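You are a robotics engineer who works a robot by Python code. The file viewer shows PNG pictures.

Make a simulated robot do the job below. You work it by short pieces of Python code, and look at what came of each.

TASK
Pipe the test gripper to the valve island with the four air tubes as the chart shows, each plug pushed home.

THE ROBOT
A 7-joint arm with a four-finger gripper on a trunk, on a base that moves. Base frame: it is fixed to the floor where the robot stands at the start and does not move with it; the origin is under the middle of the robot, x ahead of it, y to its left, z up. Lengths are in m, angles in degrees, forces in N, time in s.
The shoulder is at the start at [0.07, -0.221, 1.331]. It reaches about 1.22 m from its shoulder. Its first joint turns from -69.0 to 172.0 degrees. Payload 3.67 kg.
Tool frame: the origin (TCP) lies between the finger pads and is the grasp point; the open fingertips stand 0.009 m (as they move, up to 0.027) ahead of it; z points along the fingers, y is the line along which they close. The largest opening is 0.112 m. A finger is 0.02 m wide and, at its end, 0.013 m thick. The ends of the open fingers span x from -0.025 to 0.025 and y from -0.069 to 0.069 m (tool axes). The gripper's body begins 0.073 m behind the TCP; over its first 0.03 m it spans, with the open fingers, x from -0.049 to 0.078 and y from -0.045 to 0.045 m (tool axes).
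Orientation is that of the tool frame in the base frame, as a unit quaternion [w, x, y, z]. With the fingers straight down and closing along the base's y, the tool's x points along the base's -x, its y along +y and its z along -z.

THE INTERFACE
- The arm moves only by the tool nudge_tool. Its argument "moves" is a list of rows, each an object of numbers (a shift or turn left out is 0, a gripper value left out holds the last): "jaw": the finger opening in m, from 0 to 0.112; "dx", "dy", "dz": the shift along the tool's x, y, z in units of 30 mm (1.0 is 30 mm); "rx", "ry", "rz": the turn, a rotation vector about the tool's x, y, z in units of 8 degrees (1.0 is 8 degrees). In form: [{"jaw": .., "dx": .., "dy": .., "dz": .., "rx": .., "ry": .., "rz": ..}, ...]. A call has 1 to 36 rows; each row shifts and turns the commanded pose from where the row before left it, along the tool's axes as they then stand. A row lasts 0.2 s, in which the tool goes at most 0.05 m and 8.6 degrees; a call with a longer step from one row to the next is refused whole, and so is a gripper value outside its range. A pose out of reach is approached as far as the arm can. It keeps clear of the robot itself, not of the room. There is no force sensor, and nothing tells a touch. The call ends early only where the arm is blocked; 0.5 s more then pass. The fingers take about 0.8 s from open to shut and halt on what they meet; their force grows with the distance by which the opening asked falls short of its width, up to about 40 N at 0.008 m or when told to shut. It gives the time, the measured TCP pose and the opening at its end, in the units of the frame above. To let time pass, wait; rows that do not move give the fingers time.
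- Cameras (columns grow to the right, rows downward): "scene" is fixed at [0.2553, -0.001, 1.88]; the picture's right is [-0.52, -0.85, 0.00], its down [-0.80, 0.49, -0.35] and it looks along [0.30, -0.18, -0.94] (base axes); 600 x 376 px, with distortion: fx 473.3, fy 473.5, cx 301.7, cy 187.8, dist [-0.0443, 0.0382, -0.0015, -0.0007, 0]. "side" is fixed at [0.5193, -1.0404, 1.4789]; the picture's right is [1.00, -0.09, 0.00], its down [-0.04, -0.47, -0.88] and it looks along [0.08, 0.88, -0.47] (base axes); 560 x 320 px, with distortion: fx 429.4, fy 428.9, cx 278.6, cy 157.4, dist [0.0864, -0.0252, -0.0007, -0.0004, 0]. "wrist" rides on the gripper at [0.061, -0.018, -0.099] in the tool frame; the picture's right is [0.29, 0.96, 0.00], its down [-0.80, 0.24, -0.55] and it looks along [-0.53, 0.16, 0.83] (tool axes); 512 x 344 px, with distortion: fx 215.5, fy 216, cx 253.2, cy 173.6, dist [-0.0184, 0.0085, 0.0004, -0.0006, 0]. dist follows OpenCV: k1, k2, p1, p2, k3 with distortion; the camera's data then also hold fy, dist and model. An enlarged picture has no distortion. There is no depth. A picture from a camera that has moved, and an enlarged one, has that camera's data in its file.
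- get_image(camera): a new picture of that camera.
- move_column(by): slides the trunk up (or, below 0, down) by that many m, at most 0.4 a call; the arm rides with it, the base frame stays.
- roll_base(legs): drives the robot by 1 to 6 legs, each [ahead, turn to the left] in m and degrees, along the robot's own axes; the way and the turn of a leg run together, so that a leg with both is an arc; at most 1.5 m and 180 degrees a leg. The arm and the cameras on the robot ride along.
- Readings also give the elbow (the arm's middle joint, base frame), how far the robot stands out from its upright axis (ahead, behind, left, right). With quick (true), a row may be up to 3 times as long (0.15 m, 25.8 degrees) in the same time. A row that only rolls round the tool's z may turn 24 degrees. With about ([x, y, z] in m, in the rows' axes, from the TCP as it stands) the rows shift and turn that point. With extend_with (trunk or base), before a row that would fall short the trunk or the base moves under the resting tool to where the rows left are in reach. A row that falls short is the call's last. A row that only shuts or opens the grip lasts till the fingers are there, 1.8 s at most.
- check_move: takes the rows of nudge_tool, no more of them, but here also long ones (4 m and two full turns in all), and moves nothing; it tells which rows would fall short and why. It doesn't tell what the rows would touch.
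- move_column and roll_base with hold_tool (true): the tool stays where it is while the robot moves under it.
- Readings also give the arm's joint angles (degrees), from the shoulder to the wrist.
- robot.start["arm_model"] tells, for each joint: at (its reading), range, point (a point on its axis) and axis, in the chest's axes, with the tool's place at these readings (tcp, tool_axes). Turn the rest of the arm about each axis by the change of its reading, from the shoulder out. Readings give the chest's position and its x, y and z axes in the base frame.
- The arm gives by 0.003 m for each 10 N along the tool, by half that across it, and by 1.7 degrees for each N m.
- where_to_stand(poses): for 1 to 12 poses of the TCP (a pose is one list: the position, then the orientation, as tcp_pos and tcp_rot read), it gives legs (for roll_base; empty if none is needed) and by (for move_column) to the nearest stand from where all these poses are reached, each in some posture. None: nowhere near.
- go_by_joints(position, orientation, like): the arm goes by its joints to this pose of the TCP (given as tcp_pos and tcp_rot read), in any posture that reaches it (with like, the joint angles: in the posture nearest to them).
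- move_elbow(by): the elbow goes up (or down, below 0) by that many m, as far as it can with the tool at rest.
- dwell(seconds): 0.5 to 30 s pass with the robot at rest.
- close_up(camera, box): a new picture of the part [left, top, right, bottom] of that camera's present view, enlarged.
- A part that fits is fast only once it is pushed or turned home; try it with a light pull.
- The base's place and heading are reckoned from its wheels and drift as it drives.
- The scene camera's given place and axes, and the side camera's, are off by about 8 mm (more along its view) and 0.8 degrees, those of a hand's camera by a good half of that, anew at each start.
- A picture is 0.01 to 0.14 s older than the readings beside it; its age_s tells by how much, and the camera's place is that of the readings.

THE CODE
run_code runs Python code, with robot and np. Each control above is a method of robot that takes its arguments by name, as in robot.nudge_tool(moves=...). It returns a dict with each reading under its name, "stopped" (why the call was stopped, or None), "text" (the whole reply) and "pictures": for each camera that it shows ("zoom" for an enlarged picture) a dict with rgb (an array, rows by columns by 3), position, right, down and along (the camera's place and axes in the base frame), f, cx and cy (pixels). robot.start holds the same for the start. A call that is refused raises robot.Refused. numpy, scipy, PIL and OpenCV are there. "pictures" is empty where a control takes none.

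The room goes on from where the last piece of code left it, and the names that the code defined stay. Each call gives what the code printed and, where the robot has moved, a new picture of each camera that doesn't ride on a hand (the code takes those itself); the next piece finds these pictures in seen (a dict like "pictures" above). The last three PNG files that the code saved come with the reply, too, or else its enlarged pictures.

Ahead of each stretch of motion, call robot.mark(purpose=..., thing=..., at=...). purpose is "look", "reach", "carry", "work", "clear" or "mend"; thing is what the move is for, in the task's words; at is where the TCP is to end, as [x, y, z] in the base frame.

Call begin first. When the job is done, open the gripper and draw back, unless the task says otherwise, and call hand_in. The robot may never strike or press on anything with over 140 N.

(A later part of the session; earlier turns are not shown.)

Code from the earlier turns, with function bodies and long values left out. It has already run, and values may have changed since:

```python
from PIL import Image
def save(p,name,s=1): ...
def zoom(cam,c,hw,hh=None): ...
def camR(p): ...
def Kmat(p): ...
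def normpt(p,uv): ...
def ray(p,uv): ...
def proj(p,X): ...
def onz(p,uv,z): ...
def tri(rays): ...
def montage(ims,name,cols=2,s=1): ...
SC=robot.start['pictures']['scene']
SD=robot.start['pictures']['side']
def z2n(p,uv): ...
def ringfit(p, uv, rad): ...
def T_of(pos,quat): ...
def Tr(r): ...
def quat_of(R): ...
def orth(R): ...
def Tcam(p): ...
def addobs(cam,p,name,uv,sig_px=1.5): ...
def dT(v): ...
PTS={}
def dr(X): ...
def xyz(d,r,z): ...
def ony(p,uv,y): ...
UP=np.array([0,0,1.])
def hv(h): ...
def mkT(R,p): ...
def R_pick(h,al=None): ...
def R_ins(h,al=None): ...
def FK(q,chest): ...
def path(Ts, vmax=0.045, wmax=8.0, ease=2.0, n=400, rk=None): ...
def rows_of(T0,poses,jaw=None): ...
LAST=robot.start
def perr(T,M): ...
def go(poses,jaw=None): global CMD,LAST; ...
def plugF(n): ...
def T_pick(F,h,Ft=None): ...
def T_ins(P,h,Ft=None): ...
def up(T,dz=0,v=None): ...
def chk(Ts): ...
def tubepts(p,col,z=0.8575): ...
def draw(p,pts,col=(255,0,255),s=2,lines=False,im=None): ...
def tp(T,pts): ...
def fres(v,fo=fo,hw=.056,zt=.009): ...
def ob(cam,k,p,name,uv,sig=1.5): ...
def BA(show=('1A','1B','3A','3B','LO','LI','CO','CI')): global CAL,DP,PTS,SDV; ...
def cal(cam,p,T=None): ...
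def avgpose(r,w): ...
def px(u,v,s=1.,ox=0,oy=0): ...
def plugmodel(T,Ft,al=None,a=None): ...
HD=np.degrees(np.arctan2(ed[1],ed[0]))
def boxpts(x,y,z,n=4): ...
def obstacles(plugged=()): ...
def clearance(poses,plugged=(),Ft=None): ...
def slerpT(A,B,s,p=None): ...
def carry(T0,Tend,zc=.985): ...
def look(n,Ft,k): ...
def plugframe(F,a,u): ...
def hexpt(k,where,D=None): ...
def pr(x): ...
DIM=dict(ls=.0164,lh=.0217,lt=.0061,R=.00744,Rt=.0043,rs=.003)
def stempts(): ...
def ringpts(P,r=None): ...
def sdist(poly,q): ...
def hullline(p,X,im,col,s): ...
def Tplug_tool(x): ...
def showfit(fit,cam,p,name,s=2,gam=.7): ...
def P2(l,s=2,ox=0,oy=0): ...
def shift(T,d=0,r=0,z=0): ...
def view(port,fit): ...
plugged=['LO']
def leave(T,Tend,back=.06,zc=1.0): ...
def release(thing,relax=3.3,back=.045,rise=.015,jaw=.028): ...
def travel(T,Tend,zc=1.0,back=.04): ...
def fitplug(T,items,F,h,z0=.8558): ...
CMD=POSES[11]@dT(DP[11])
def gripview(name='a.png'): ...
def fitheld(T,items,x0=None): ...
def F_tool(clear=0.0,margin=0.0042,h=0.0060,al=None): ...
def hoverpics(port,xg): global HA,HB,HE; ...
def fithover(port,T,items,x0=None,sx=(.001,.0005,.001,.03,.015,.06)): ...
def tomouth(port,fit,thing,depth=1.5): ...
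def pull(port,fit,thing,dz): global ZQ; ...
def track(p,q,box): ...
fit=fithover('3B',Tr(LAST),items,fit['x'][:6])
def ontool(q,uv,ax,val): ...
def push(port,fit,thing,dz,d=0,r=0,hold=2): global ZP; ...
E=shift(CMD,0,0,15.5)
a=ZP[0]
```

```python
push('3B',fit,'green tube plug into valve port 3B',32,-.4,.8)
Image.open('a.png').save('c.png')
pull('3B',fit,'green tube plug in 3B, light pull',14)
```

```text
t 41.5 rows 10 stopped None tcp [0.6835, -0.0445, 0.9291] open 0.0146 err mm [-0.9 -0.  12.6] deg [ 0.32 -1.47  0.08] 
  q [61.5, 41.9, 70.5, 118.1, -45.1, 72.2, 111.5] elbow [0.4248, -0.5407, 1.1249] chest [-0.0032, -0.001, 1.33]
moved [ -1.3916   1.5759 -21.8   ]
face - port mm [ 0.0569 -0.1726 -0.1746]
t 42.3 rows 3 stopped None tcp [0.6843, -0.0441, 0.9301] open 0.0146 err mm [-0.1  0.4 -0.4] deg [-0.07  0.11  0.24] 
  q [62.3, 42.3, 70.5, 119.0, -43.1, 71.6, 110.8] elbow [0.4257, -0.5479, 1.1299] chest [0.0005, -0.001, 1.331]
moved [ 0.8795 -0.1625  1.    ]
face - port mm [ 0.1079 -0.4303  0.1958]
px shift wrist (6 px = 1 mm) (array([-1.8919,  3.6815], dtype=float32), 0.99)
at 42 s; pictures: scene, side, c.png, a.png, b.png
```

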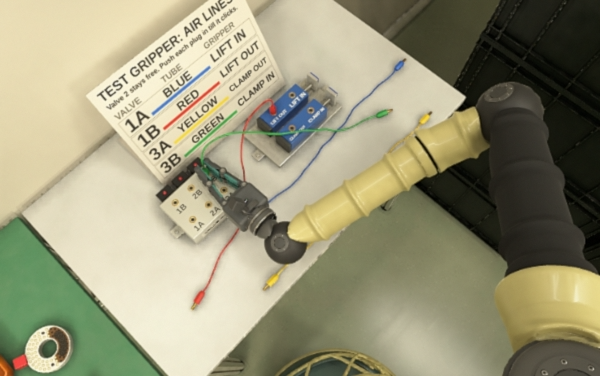

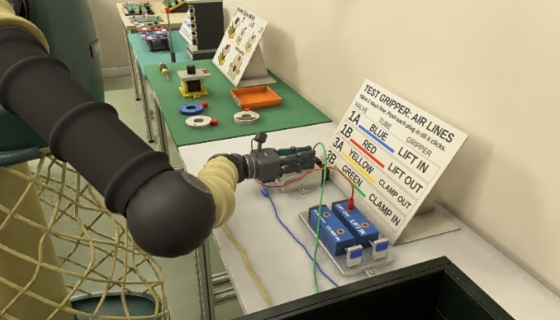

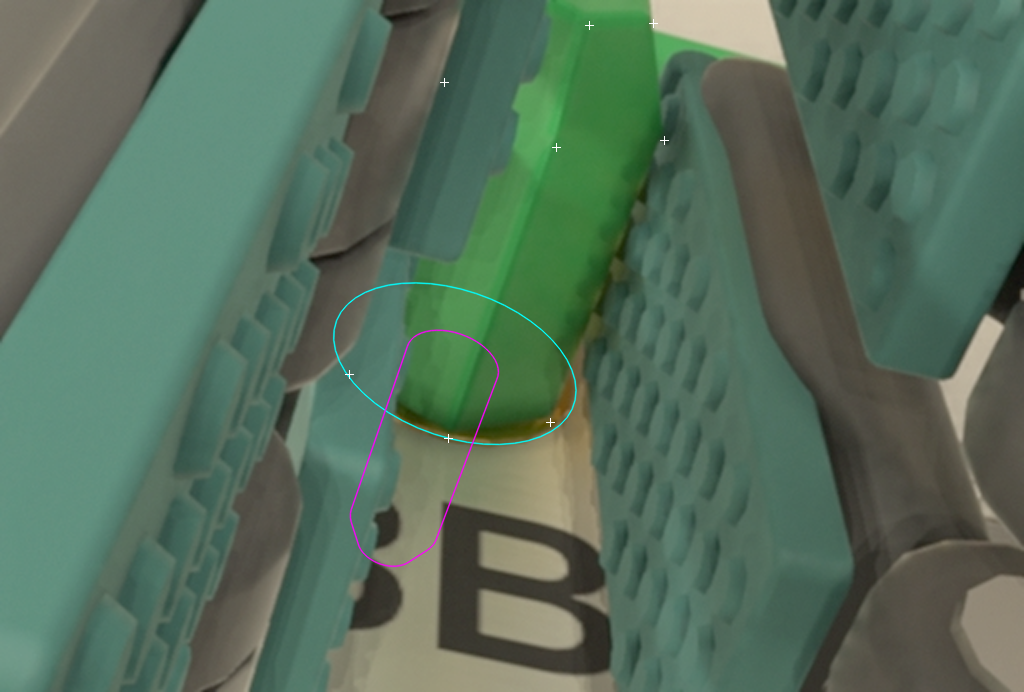

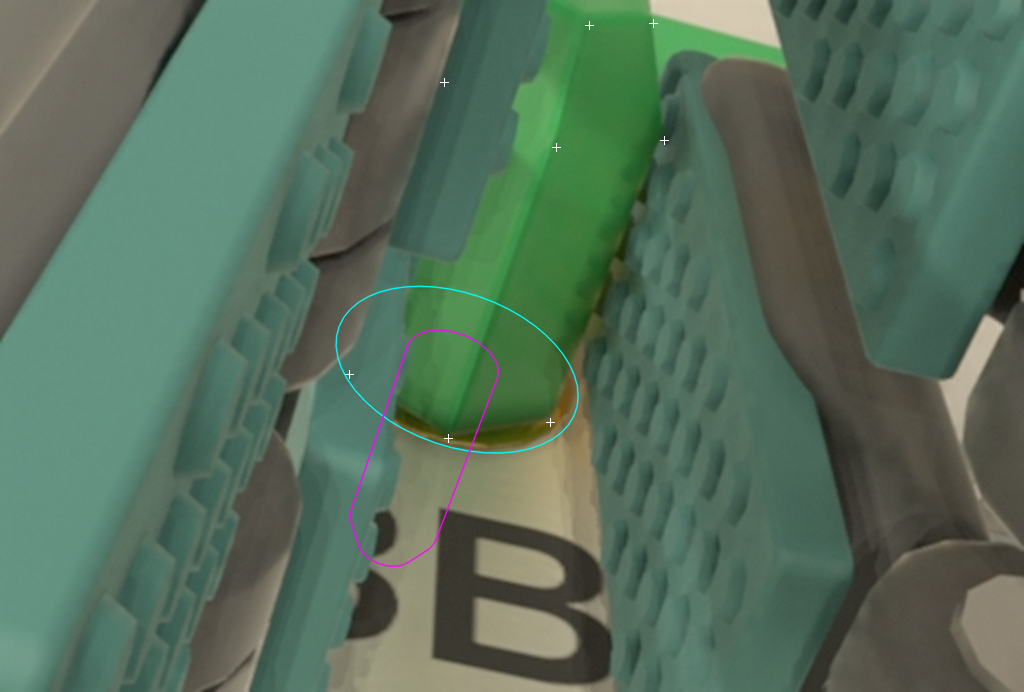

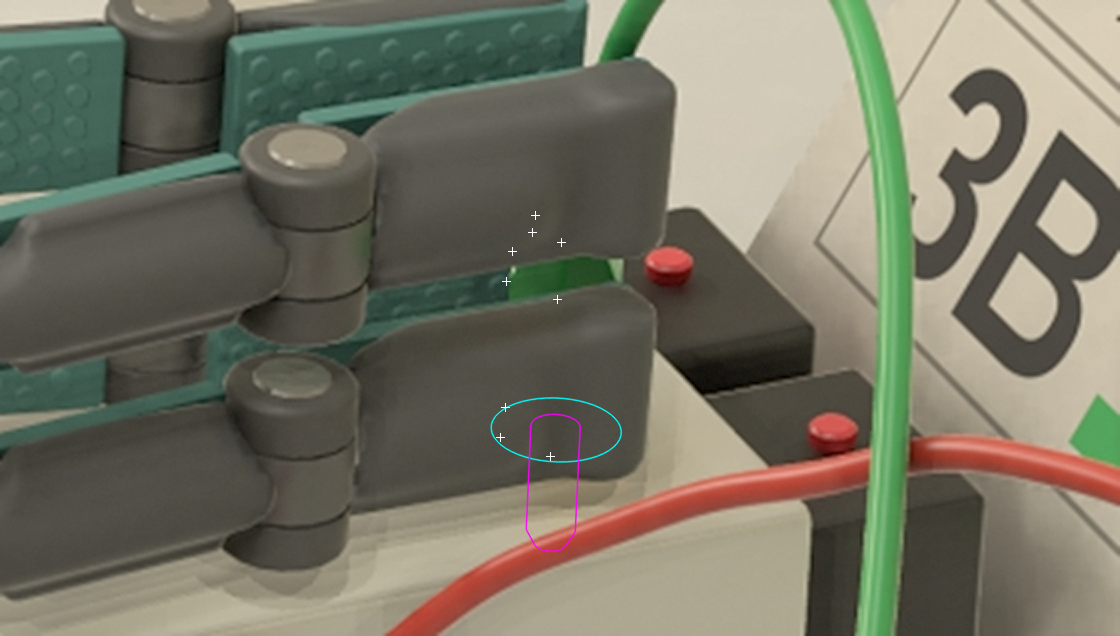

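```python
r=release('green tube plug in 3B',relax=2.2);plugged.append('3B')
e=zoom('side',(325,215),95,70);save((255*(e['rgb']/255.)**.8).astype(np.uint8),'a.png',2)
f=zoom('scene',(300,150),110);save(f,'b.png',2)
a=zoom('wrist',(255,175),60);save(a,'c.png',2)
```

```text
t 44.0 rows 5 stopped None tcp [0.6411, -0.0581, 0.9458] open 0.0284 err mm [-0.  -1.1  2.5] deg [0.35 0.09 0.32] 
  q [61.2, 45.4, 69.7, 124.8, -44.8, 74.1, 109.1] elbow [0.4075, -0.5666, 1.1339] chest [0.0001, -0.0011, 1.3311]
at 44 s; pictures: scene, side, a.png, b.png, c.png
```

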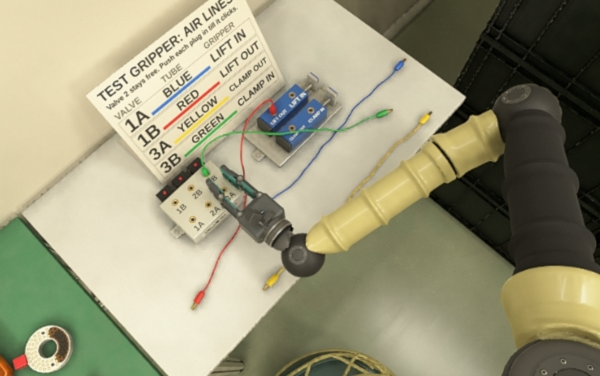

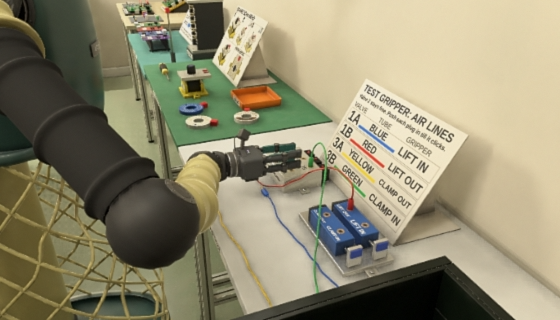

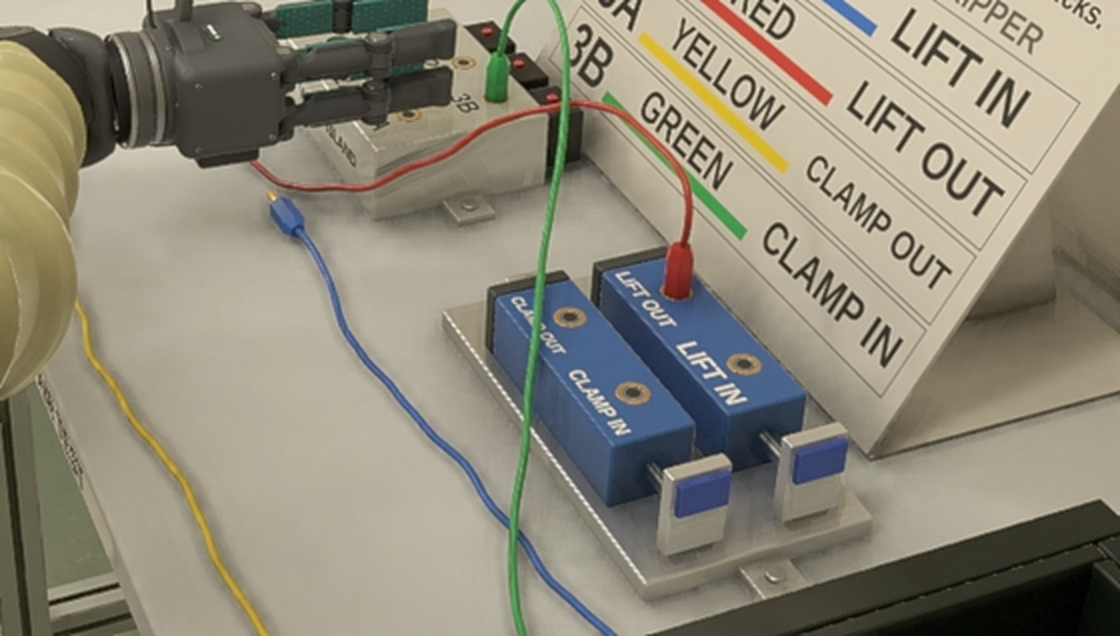

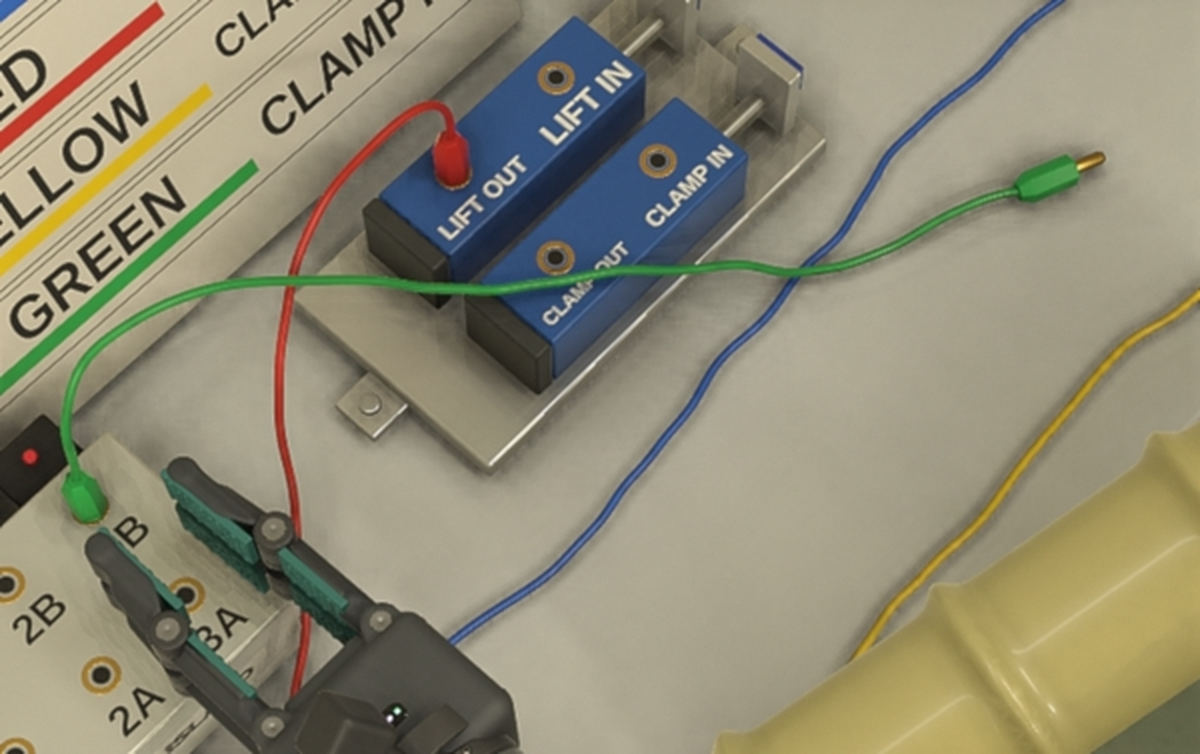

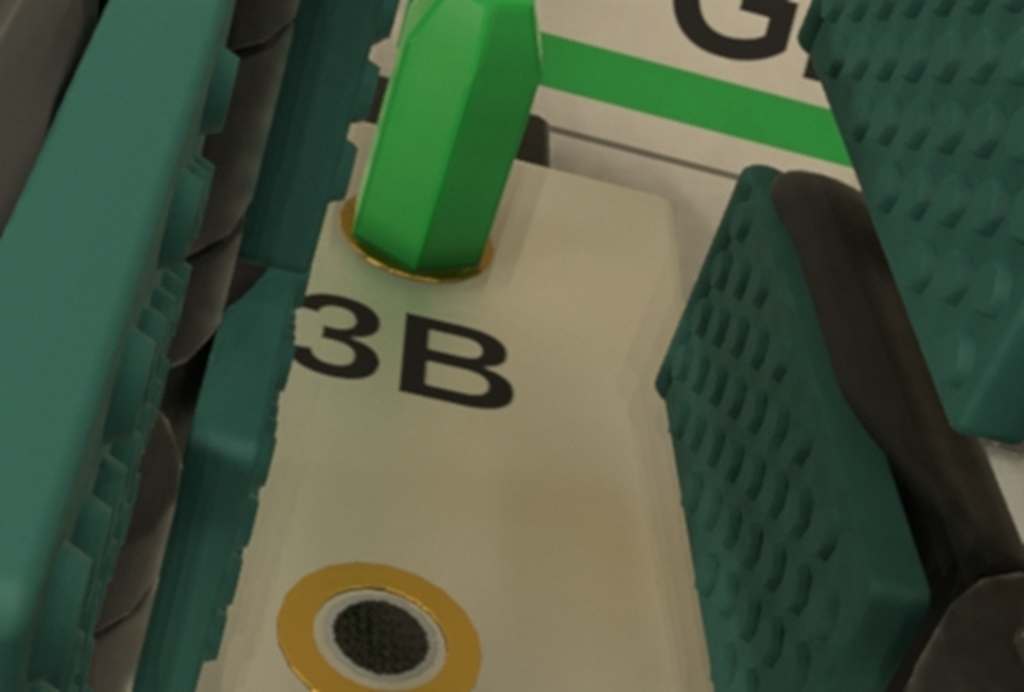

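```python
CMD=up(CMD,.0015)
F,h=plugF('yL');print(dr(F),h);F[2]=.8555;A=T_pick(F,h);H=up(A,.03)
ps=travel(CMD,H,back=.07,zc=.985);clearance(ps,plugged);chk(ps)
robot.mark(purpose='reach',thing='yellow tube, left plug',at=A[:3,3].tolist())
r=go(ps)
def pickview(F,h):
    a=zoom('wrist',(260,150),55);q=cal('wrist',a);Tp=plugframe(np.array([F[0],F[1],.8558]),hv(h),UP)
    save(draw(q,tp(Tp,[hexpt(k,w) for k in(-1,0,1) for w in 'fst']+[[DIM['ls'],0,0]])),'b.png')
    w=robot.get_image(camera='wrist')['pictures']['wrist'];save(w,'a.png',1.5);return a
a=pickview(F,h)
```

```text
[0.403  0.1558 0.8564] 106.72282232916928
  table [54, 68, 83, 89, 91, 93, 93, 94, 94, 94, 93, 91, 87, 79, 64, 41, 30]
  island [22, 29, 36, 49, 62, 74, 85, 95, 105, 114, 121, 126, 132, 138, 145, 145, 143]
every row is in reach
t 47.8 rows 17 stopped None tcp [0.4387, -0.0666, 0.9076] open 0.0284 err mm [-0.5  0.4  0.2] deg [ 0.12 -0.03  0.27] 
  q [46.1, 42.5, 106.4, 135.6, 57.9, 98.7, 158.3] elbow [0.3715, -0.5478, 1.0538] chest [-0.0001, -0.0016, 1.3314]
at 48 s; pictures: scene, side, b.png, a.png
```

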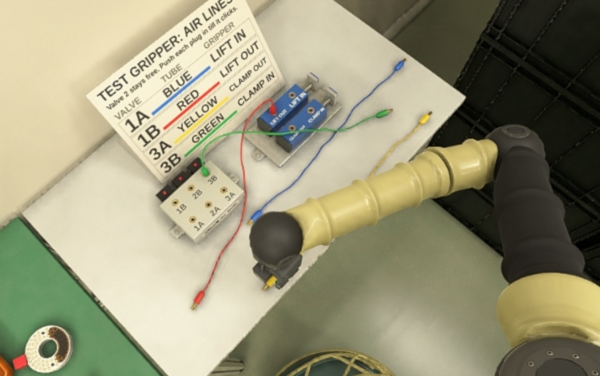

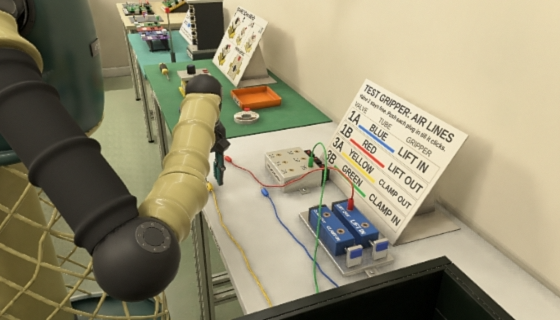

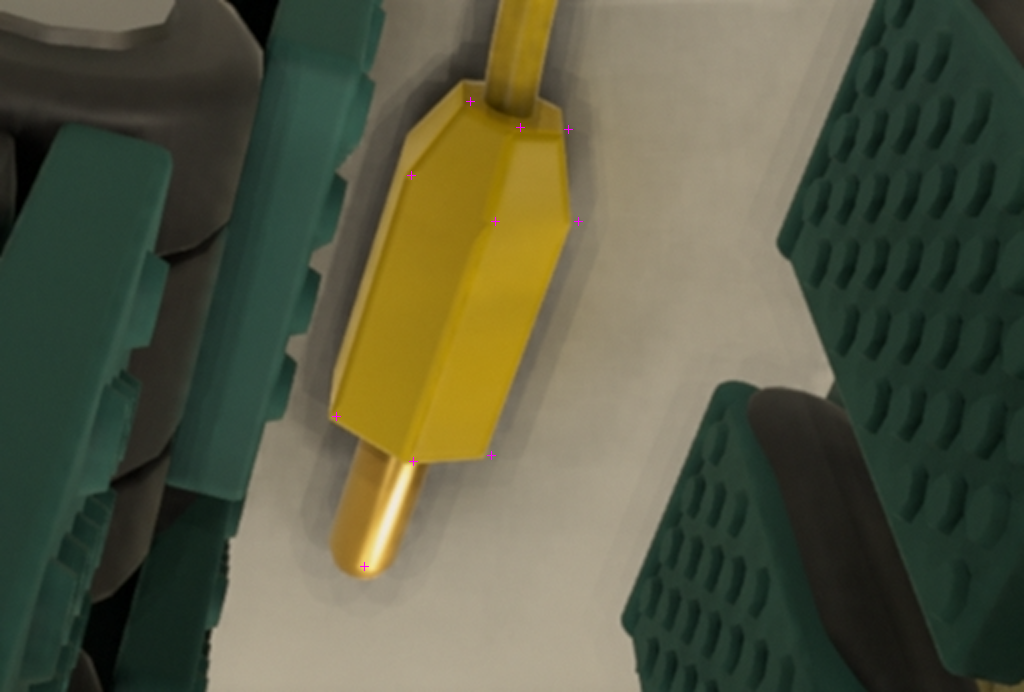

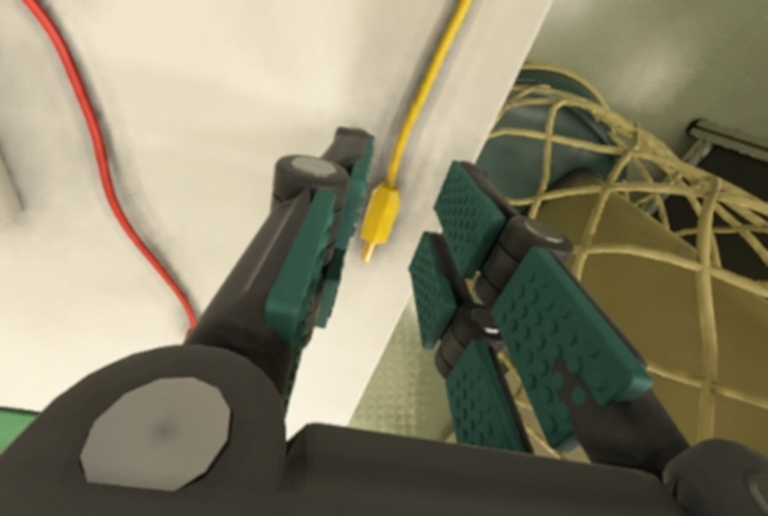

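```python
it=[('wrist',a,k,P2(uv)) for k,uv in [((0,'f'),(408,463)),((1,'f'),(487,458)),((-1,'f'),(330,417)),((1,'s'),(571,224)),((0,'t'),(513,130)),((1,'t'),(562,133)),('tail',(510,105))]]
def descend(thing,it,F,h,zt=.8549):
    global CMD,A
    F2,h2,_=fitplug(Tr(LAST),it,F,h);CMD=Tr(LAST);F2=F2.copy();F2[2]=zt;A=T_pick(F2,h2)
    robot.mark(purpose='reach',thing=thing,at=A[:3,3].tolist())
    go(path([CMD,up(A,.012),A],vmax=.015));return F2,h2
F,h=descend('yellow tube, left plug',it,F,h)
a=gripview();f=zoom('scene',proj(cal('scene',SC),F)[0],20);save(f,'c.png',1.5)
```

```text
plug shift [ 0.3187 -0.344  -0.0039] [0.2007 0.2472 0.1916] res [-0.2  0.2 -0.4 -0.2  0.4  0.4 -0.1 -0.1 -0.2  0.1 -0.3 -0.5  0.8  0.3  0.  -0.  -0.   0.   0.2  0. ]
t 49.1 rows 5 stopped None tcp [0.4386, -0.0667, 0.8781] open 0.0284 err mm [-0.9 -0.1  1.3] deg [ 0.12 -0.03  0.08] 
  q [44.3, 42.7, 104.9, 133.8, 55.1, 96.6, 156.8] elbow [0.3606, -0.5478, 1.0454] chest [0.0012, -0.0009, 1.3308]
at 49 s; pictures: scene, side, a.png, c.png
```

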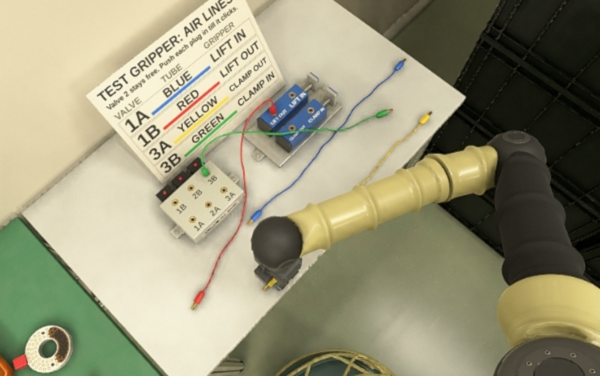

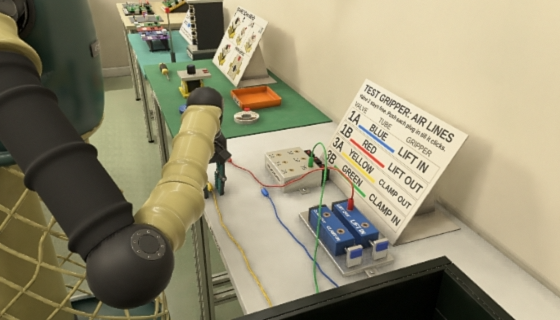

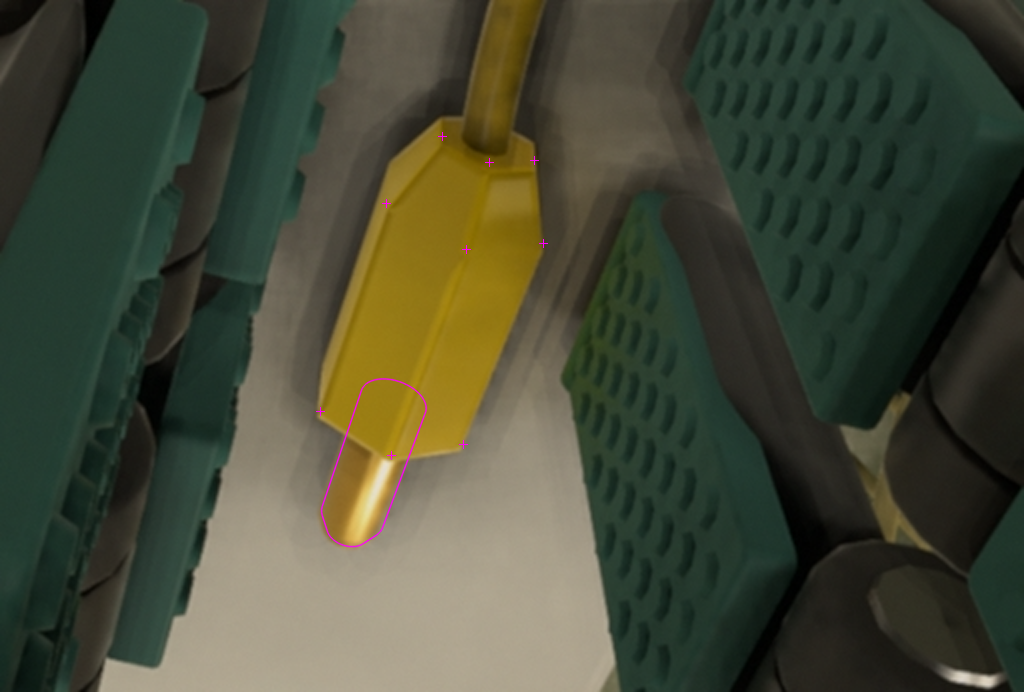

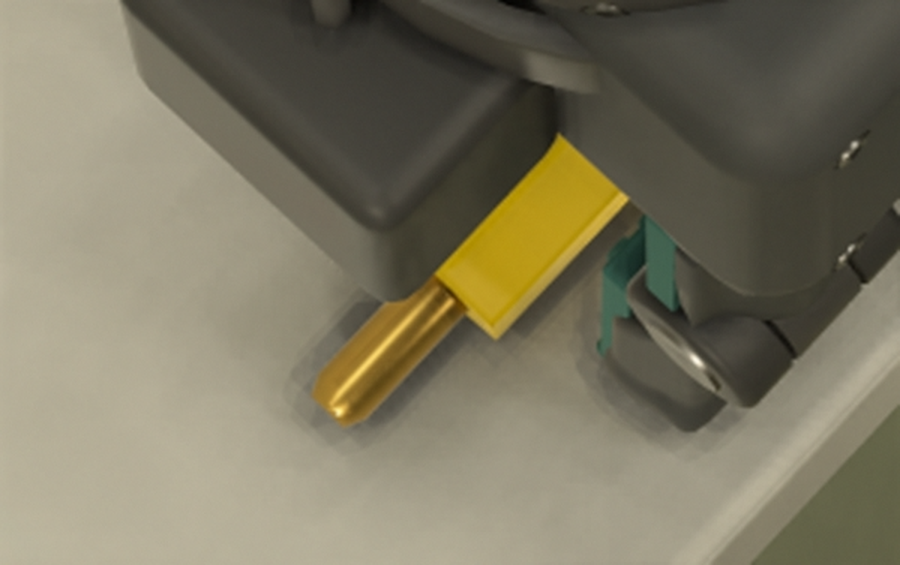

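```python
it=[('wrist',a,k,P2(uv)) for k,uv in [((0,'f'),(392,459)),((1,'f'),(462,451)),((-1,'f'),(318,414)),((1,'s'),(543,252)),((0,'t'),(487,174)),((1,'t'),(535,171)),((-1,'t'),(441,147)),('tail',(486,145))]]
it+=[('wrist',a,'stem',P2([(344,435),(323,508),(410,461),(380,528),(352,546)])),('scene',f,'tip',P2((330,410),1.5)),('scene',f,np.array([-.025,.0145,.0268]),P2((599,352),1.5))]
xg=fitheld(Tr(LAST),it)
```

```text
F tool [-29.9383   0.1068  23.3922] +- [0.26 0.1  0.37] pitch,yaw,roll [ 1.3684 -0.119  -0.0561] shifts [-0.     -0.      0.      1.0663 -0.5621  0.3346] res [-0.8  0.5 -0.  -0.8  0.4  0.4 -0.3  0.2  0.3 -0.1 -0.5 -0.   0.2 -0.1  0.4 -0.1  0.9 -0.8  1.2 -0.5 -0.2  0.6  0.2 -0.7 -0.1 -0.2  0.2  0.1  0.4
 -0.1 -0.  -0.  -0.   0.   0.7 -0.4  0.2]
at 49 s; pictures: none, as the robot has not moved
```

```python
r=go([CMD],[0.0]);a=gripview('c.png')
assert .0135<r['opening']<.0165
FT=xg[:3].copy();FT[1]=0
B=T_ins(PTS['3A'],HD,FT);H=up(B,.0164+.008)
ps=carry(CMD,H,.99);clearance(ps,plugged,Ft=FT);c=chk(ps);assert 'every row' in c['text']
robot.mark(purpose='carry',thing='yellow tube plug to valve port 3A',at=B[:3,3].tolist())
r=go(ps)
def hoverpics(port,xg):
    global HA,HB,HE
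    T=Tr(LAST);HA=zoom('wrist',(250,195),40);HE=zoom('side',proj(cal('side',SD),PTS[port]+[0,0,.006])[0],14)
    f=dict(x=np.r_[xg,np.zeros(9)],T=T,Tp=T@Tplug_tool(xg),P=PTS[port])
    for p,n in((HA,'a.png'),(HE,'b.png')): save((255*(p['rgb']/255.)**.75).astype(np.uint8),n,2)
    print('by readings, tip-port',dr(tp(f['Tp'],[DIM['ls'],0,0])[0]-PTS[port])*1000)
hoverpics('3A',xg)
```

```text
t 49.6 rows 1 stopped None tcp [0.4387, -0.0671, 0.8778] open 0.0152 err mm [-0.8 -0.5  1. ] deg [0.03 0.04 0.08] 
  q [44.3, 42.7, 104.9, 133.7, 55.1, 96.5, 156.8] elbow [0.3591, -0.5486, 1.0461] chest [0.0013, -0.0008, 1.3309]
  table [11, 35, 54, 66, 74, 80, 83, 84, 84, 84, 83, 83, 81, 78, 73, 64, 59]
  island [137, 139, 131, 121, 112, 105, 97, 87, 76, 67, 54, 41, 32, 28, 22, 14, 8]
every row is in reach
t 53.5 rows 17 stopped None tcp [0.6303, -0.0611, 0.9555] open 0.0152 err mm [ 0.3 -1.8  0.2] deg [-0.1   0.27 -0.08] 
  q [75.0, 40.7, 53.5, 126.7, -41.1, 83.4, 116.6] elbow [0.4611, -0.5375, 1.2046] chest [-0.0006, -0.0012, 1.3305]
by readings, tip-port [-0.0768  1.9397  8.1402]
at 53 s; pictures: scene, side, c.png, a.png, b.png
```

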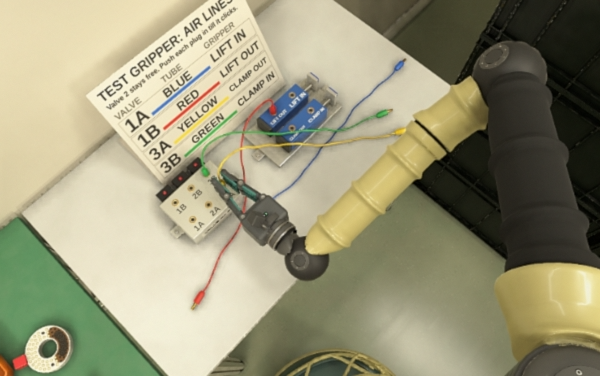

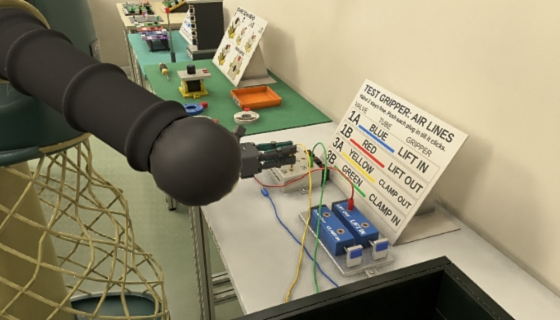

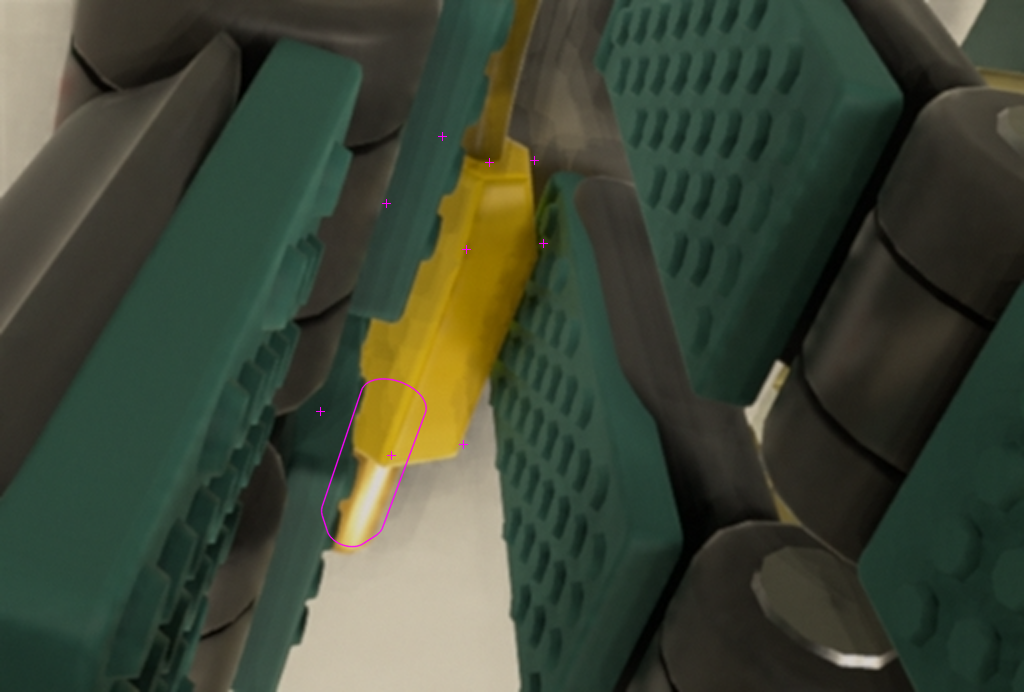

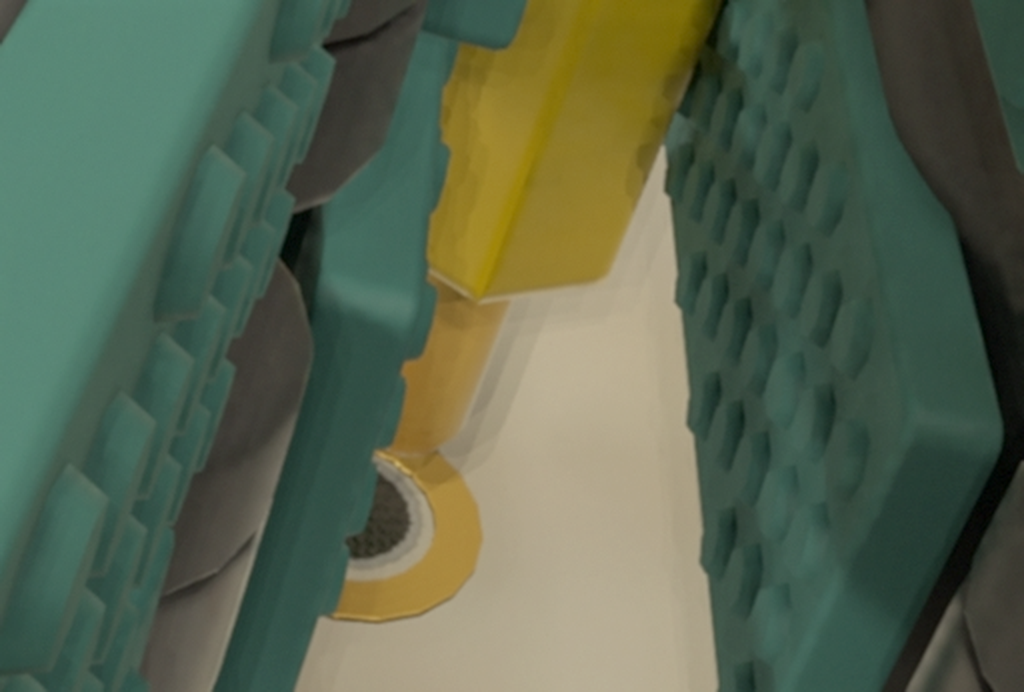

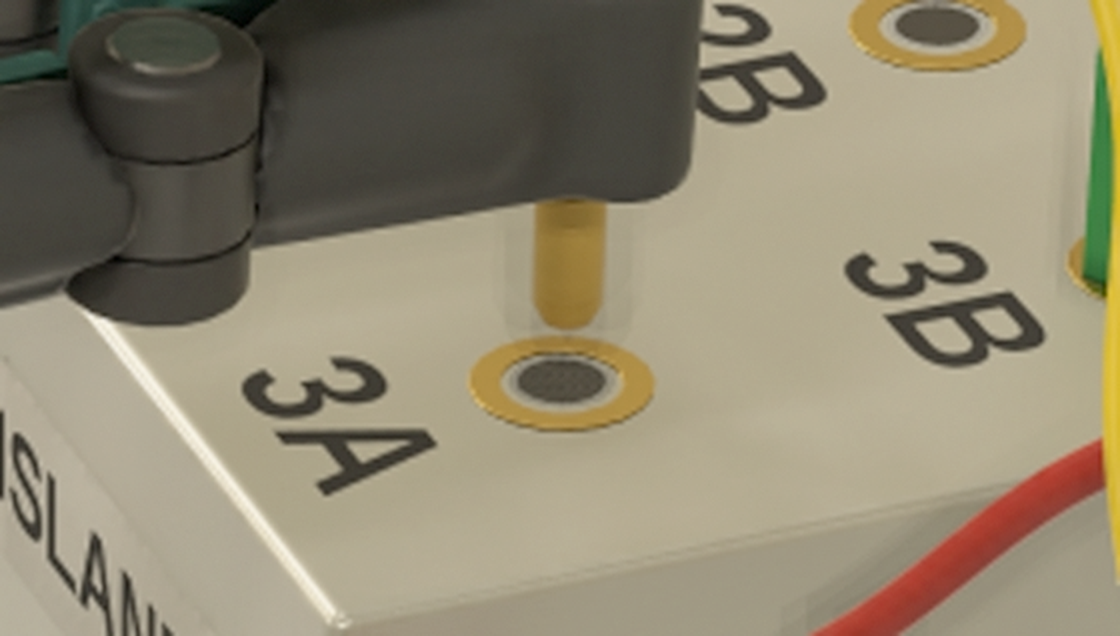

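```python
items=[('wrist',HA,'ring',P2([(438,451),(466,486),(481,525),(479,562),(456,595),(418,616),(372,622),(332,617)])),
('wrist',HA,'stem',P2([(511,303),(490,355),(462,425),(440,448),(410,457)])),
('wrist',HA,(0,'f'),P2((478,303))),('wrist',HA,(1,'f'),P2((607,281))),
('side',HE,'centre',P2((562,383))),('side',HE,'stem',P2([(535,210),(533,295),(606,208),(603,295),(567,330),(547,323),(588,323)]))]
fit=fithover('3A',Tr(LAST),items,xg)
assert abs(fit['v'][:2]).max()<4
a,e=tomouth('3A',fit,'yellow tube plug to valve port 3A')
```

```text
F tool [-30.776   -0.2472  23.2301] pitch,yaw,roll [ 0.1453 -0.4206 -0.0021] port shift [-0.3711  0.0853  0.1114] side shift [ 0.3492  0.2061 -0.17  ]
tip-port (d,r,z) mm [-0.26  1.41  7.2 ] +- [0.13 0.11 0.14] axis [-0.0024 -0.007  -1.    ] res [ 0.6 -0.4 -0.5  0.2  0.1  0.3 -0.1 -0.3  0.3 -0.2 -0.7  0.8 -0.2  0.4 -0.2 -0.4  0.4  0.1 -0.1 -0.2 -0.3  0.1 -0.3  0.3 -0.1 -0.4 -0.8 -0.7 -0.2
 -0.7 -0.4  0.  -0.2 -0.1  0.1  0.3 -0.1 -0.1  0.   0.   0. ]
t 54.2 rows 3 stopped None tcp [0.6306, -0.0591, 0.9465] open 0.0152 err mm [ 0.7 -1.2 -0.1] deg [-0.08  0.19  0.09] 
  q [74.4, 40.2, 53.4, 126.0, -41.5, 83.6, 117.0] elbow [0.4635, -0.5329, 1.1985] chest [-0.0005, -0.0012, 1.3305]
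moved [ 0.8429 -1.8384 -9.    ]
at 54 s; pictures: scene, side, a.png, b.png
```

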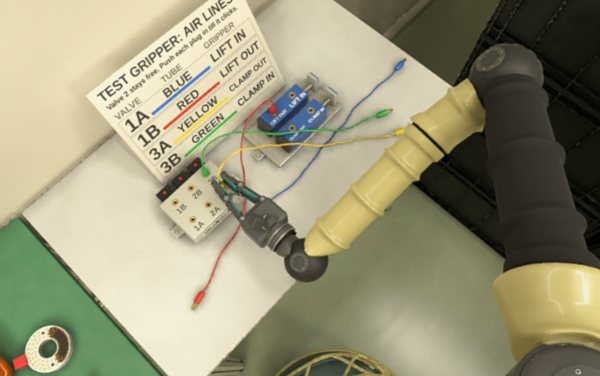

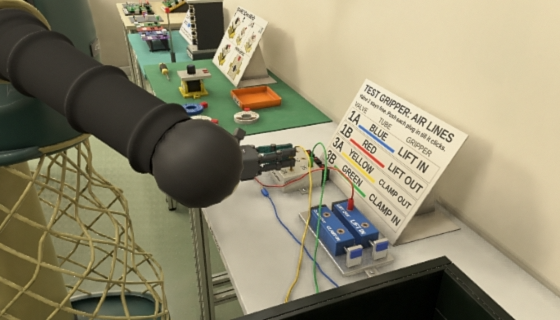

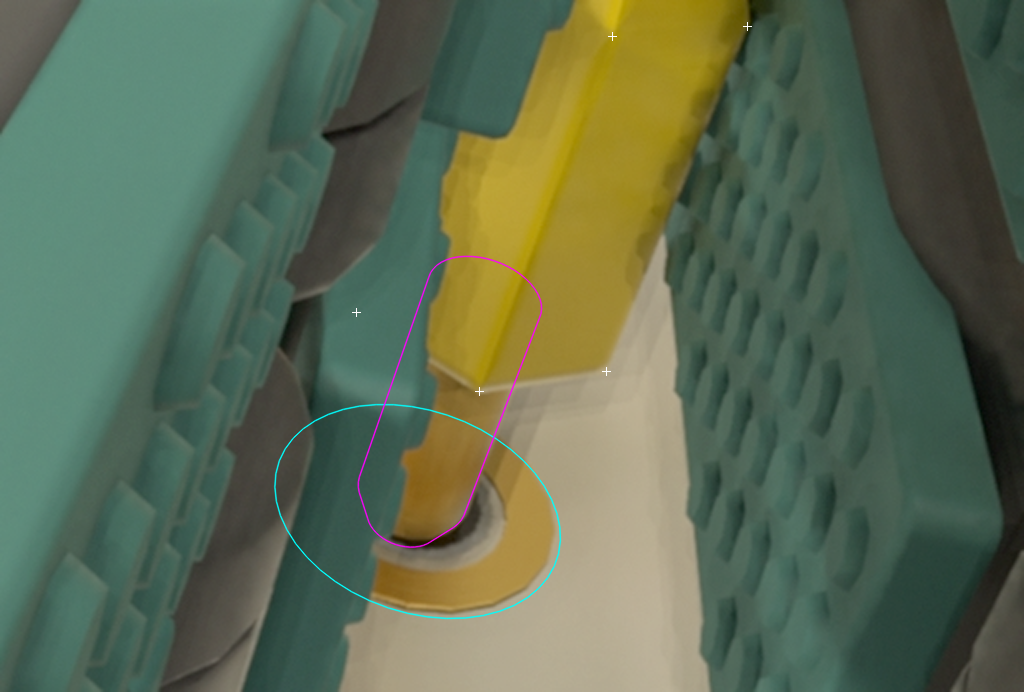

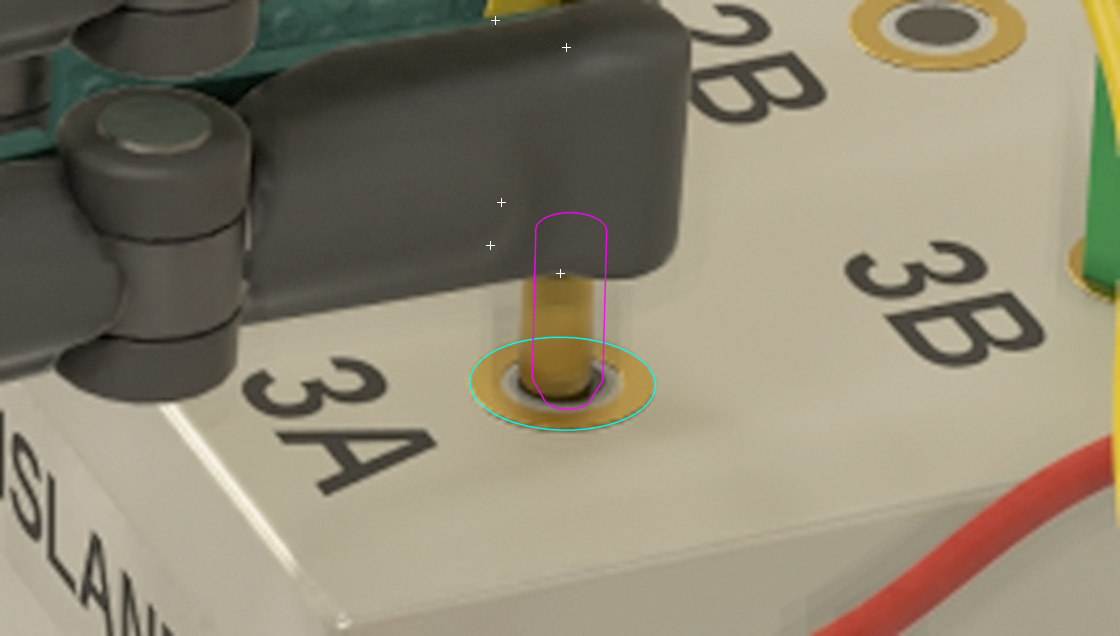

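```python
push('3A',fit,'yellow tube plug into valve port 3A',26.5,.4,.1,hold=1)
```

```text
t 56.0 rows 8 stopped None tcp [0.6298, -0.0592, 0.9309] open 0.0147 err mm [-0.5 -1.4 10.8] deg [ 0.26 -1.65 -0.16] 
  q [72.5, 39.2, 52.9, 123.5, -44.4, 84.7, 118.4] elbow [0.4669, -0.5271, 1.1868] chest [-0.002, -0.0004, 1.3314]
moved [ -0.7964  -0.1258 -15.6   ]
face - port mm [ 0.8934 -0.2982 -0.2518]
at 56 s; pictures: scene, side, a.png, b.png
```

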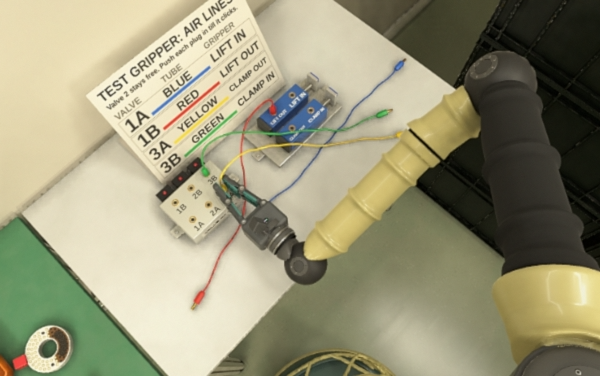

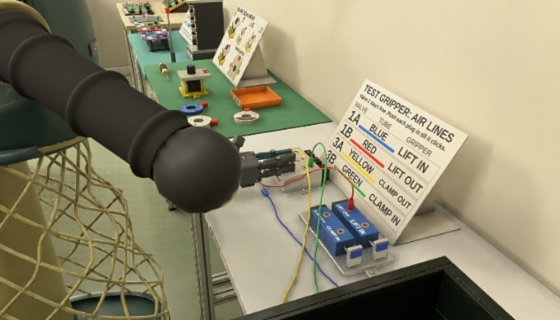

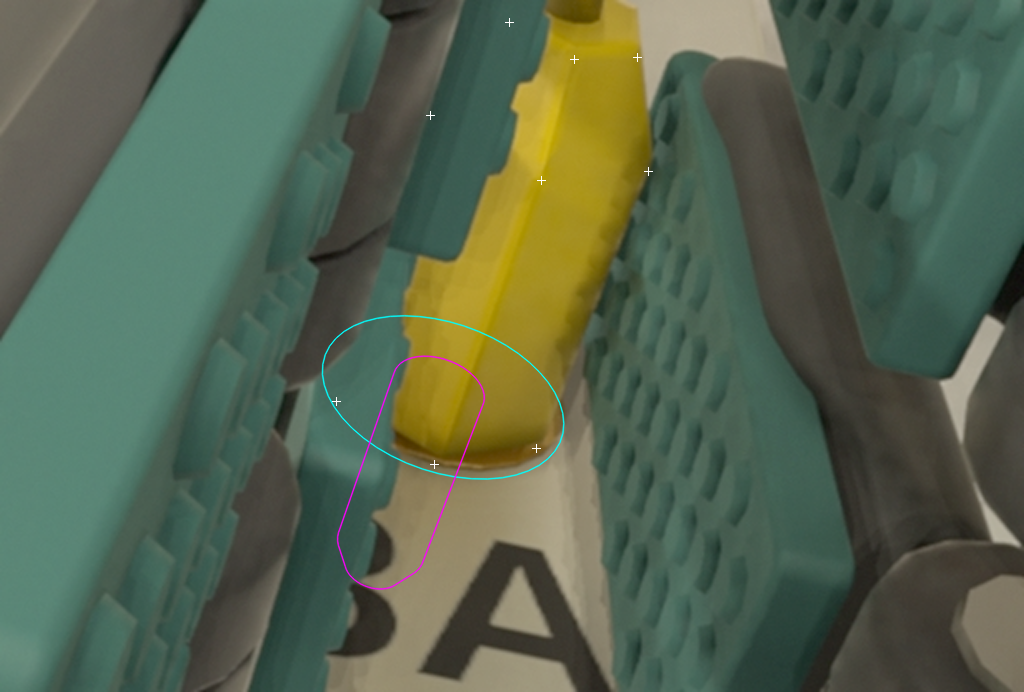

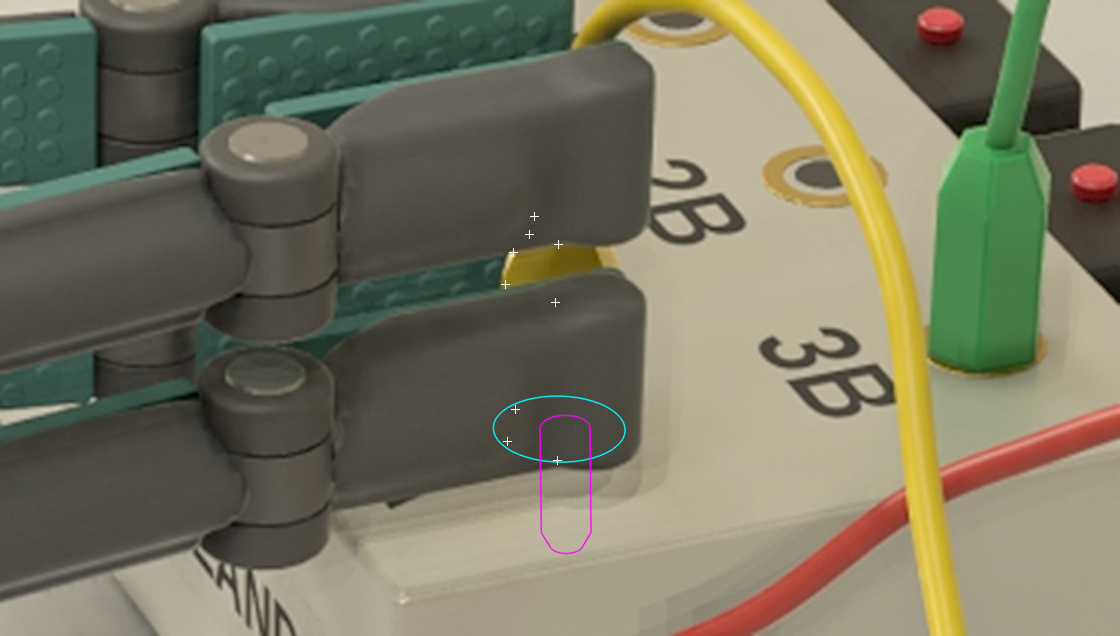

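```python
pull('3A',fit,'yellow tube plug in 3A, light pull',12)
```

```text
t 56.8 rows 3 stopped None tcp [0.63, -0.0588, 0.9326] open 0.0147 err mm [-0.3 -1.   0.5] deg [-0.05 -0.05 -0.08] 
  q [73.2, 39.6, 53.0, 124.4, -42.7, 83.8, 117.9] elbow [0.4646, -0.5299, 1.1884] chest [0.0005, 0.0004, 1.3308]
moved [ 0.3031 -0.3288  1.7   ]
face - port mm [ 0.3098 -0.7389  0.8188]
px shift wrist (6 px = 1 mm) (array([-2.0921,  4.3251], dtype=float32), 0.99)
at 57 s; pictures: scene, side, a.png, b.png
```

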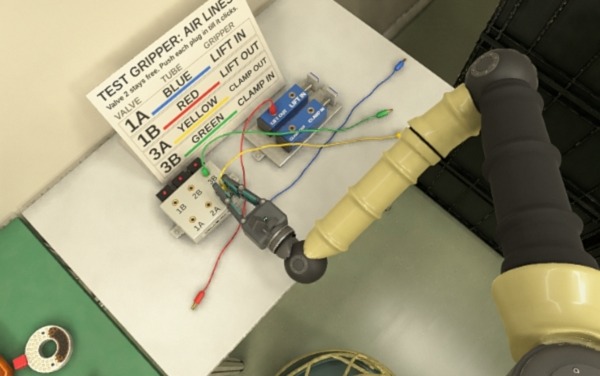

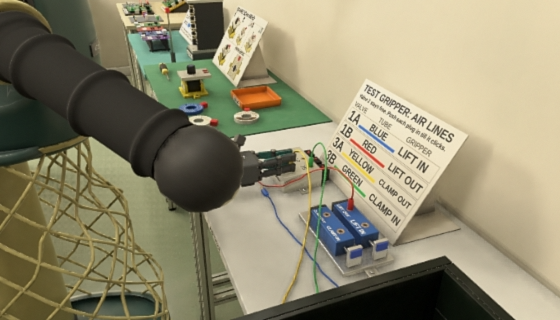

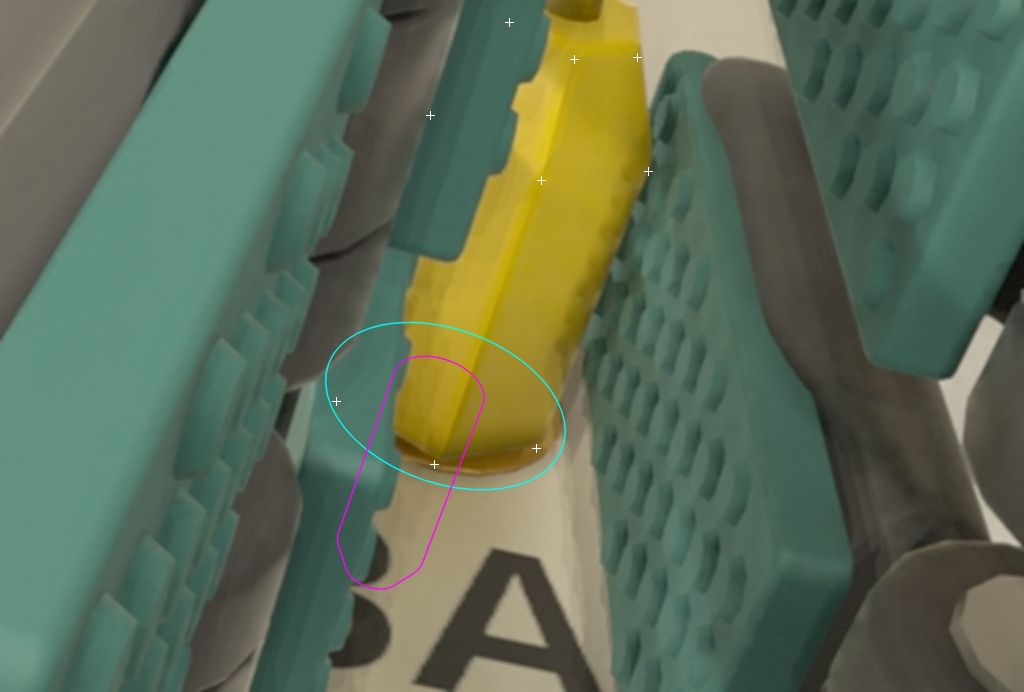

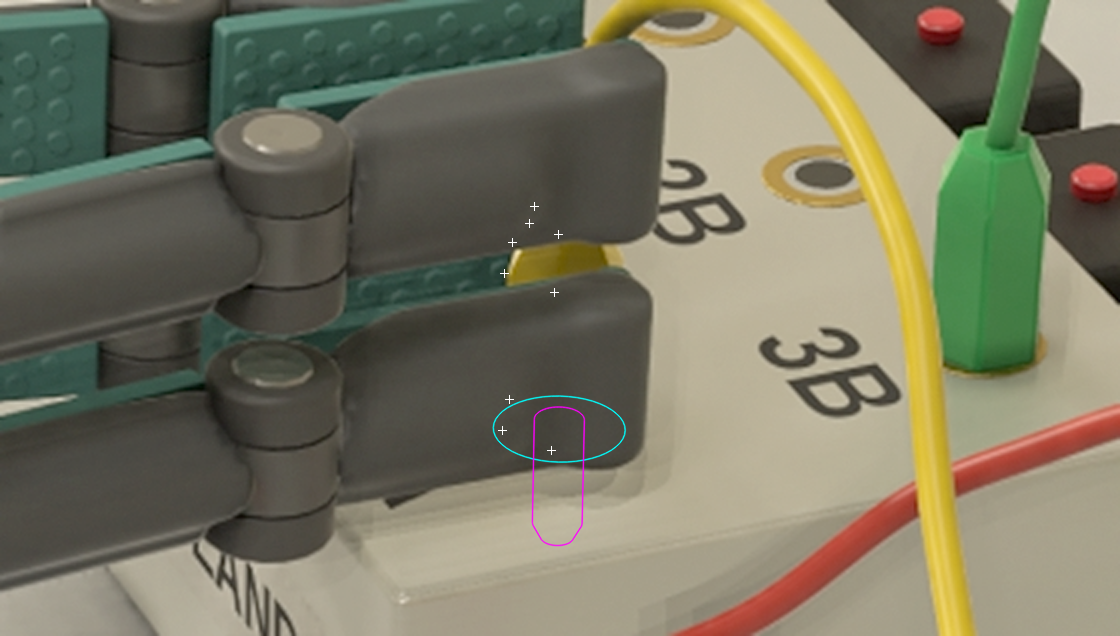

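```python
r=release('yellow tube plug in 3A',relax=1.0);plugged.append('3A')
f=zoom('scene',(290,190),150);save(f,'a.png',2)
f2=zoom('scene',(199,298),30);save(f2,'b.png',2)
a=zoom('wrist',(255,175),60);save(a,'c.png',1.5)
```

```text
t 58.5 rows 5 stopped None tcp [0.585, -0.0709, 0.9469] open 0.0285 err mm [-2.1 -0.6  0.8] deg [-0.06  0.03  0.09] 
  q [72.7, 41.8, 51.3, 130.1, -44.9, 87.2, 115.5] elbow [0.4518, -0.5429, 1.1886] chest [0.0008, -0.0001, 1.332]
at 58 s; pictures: scene, side, a.png, b.png, c.png
```

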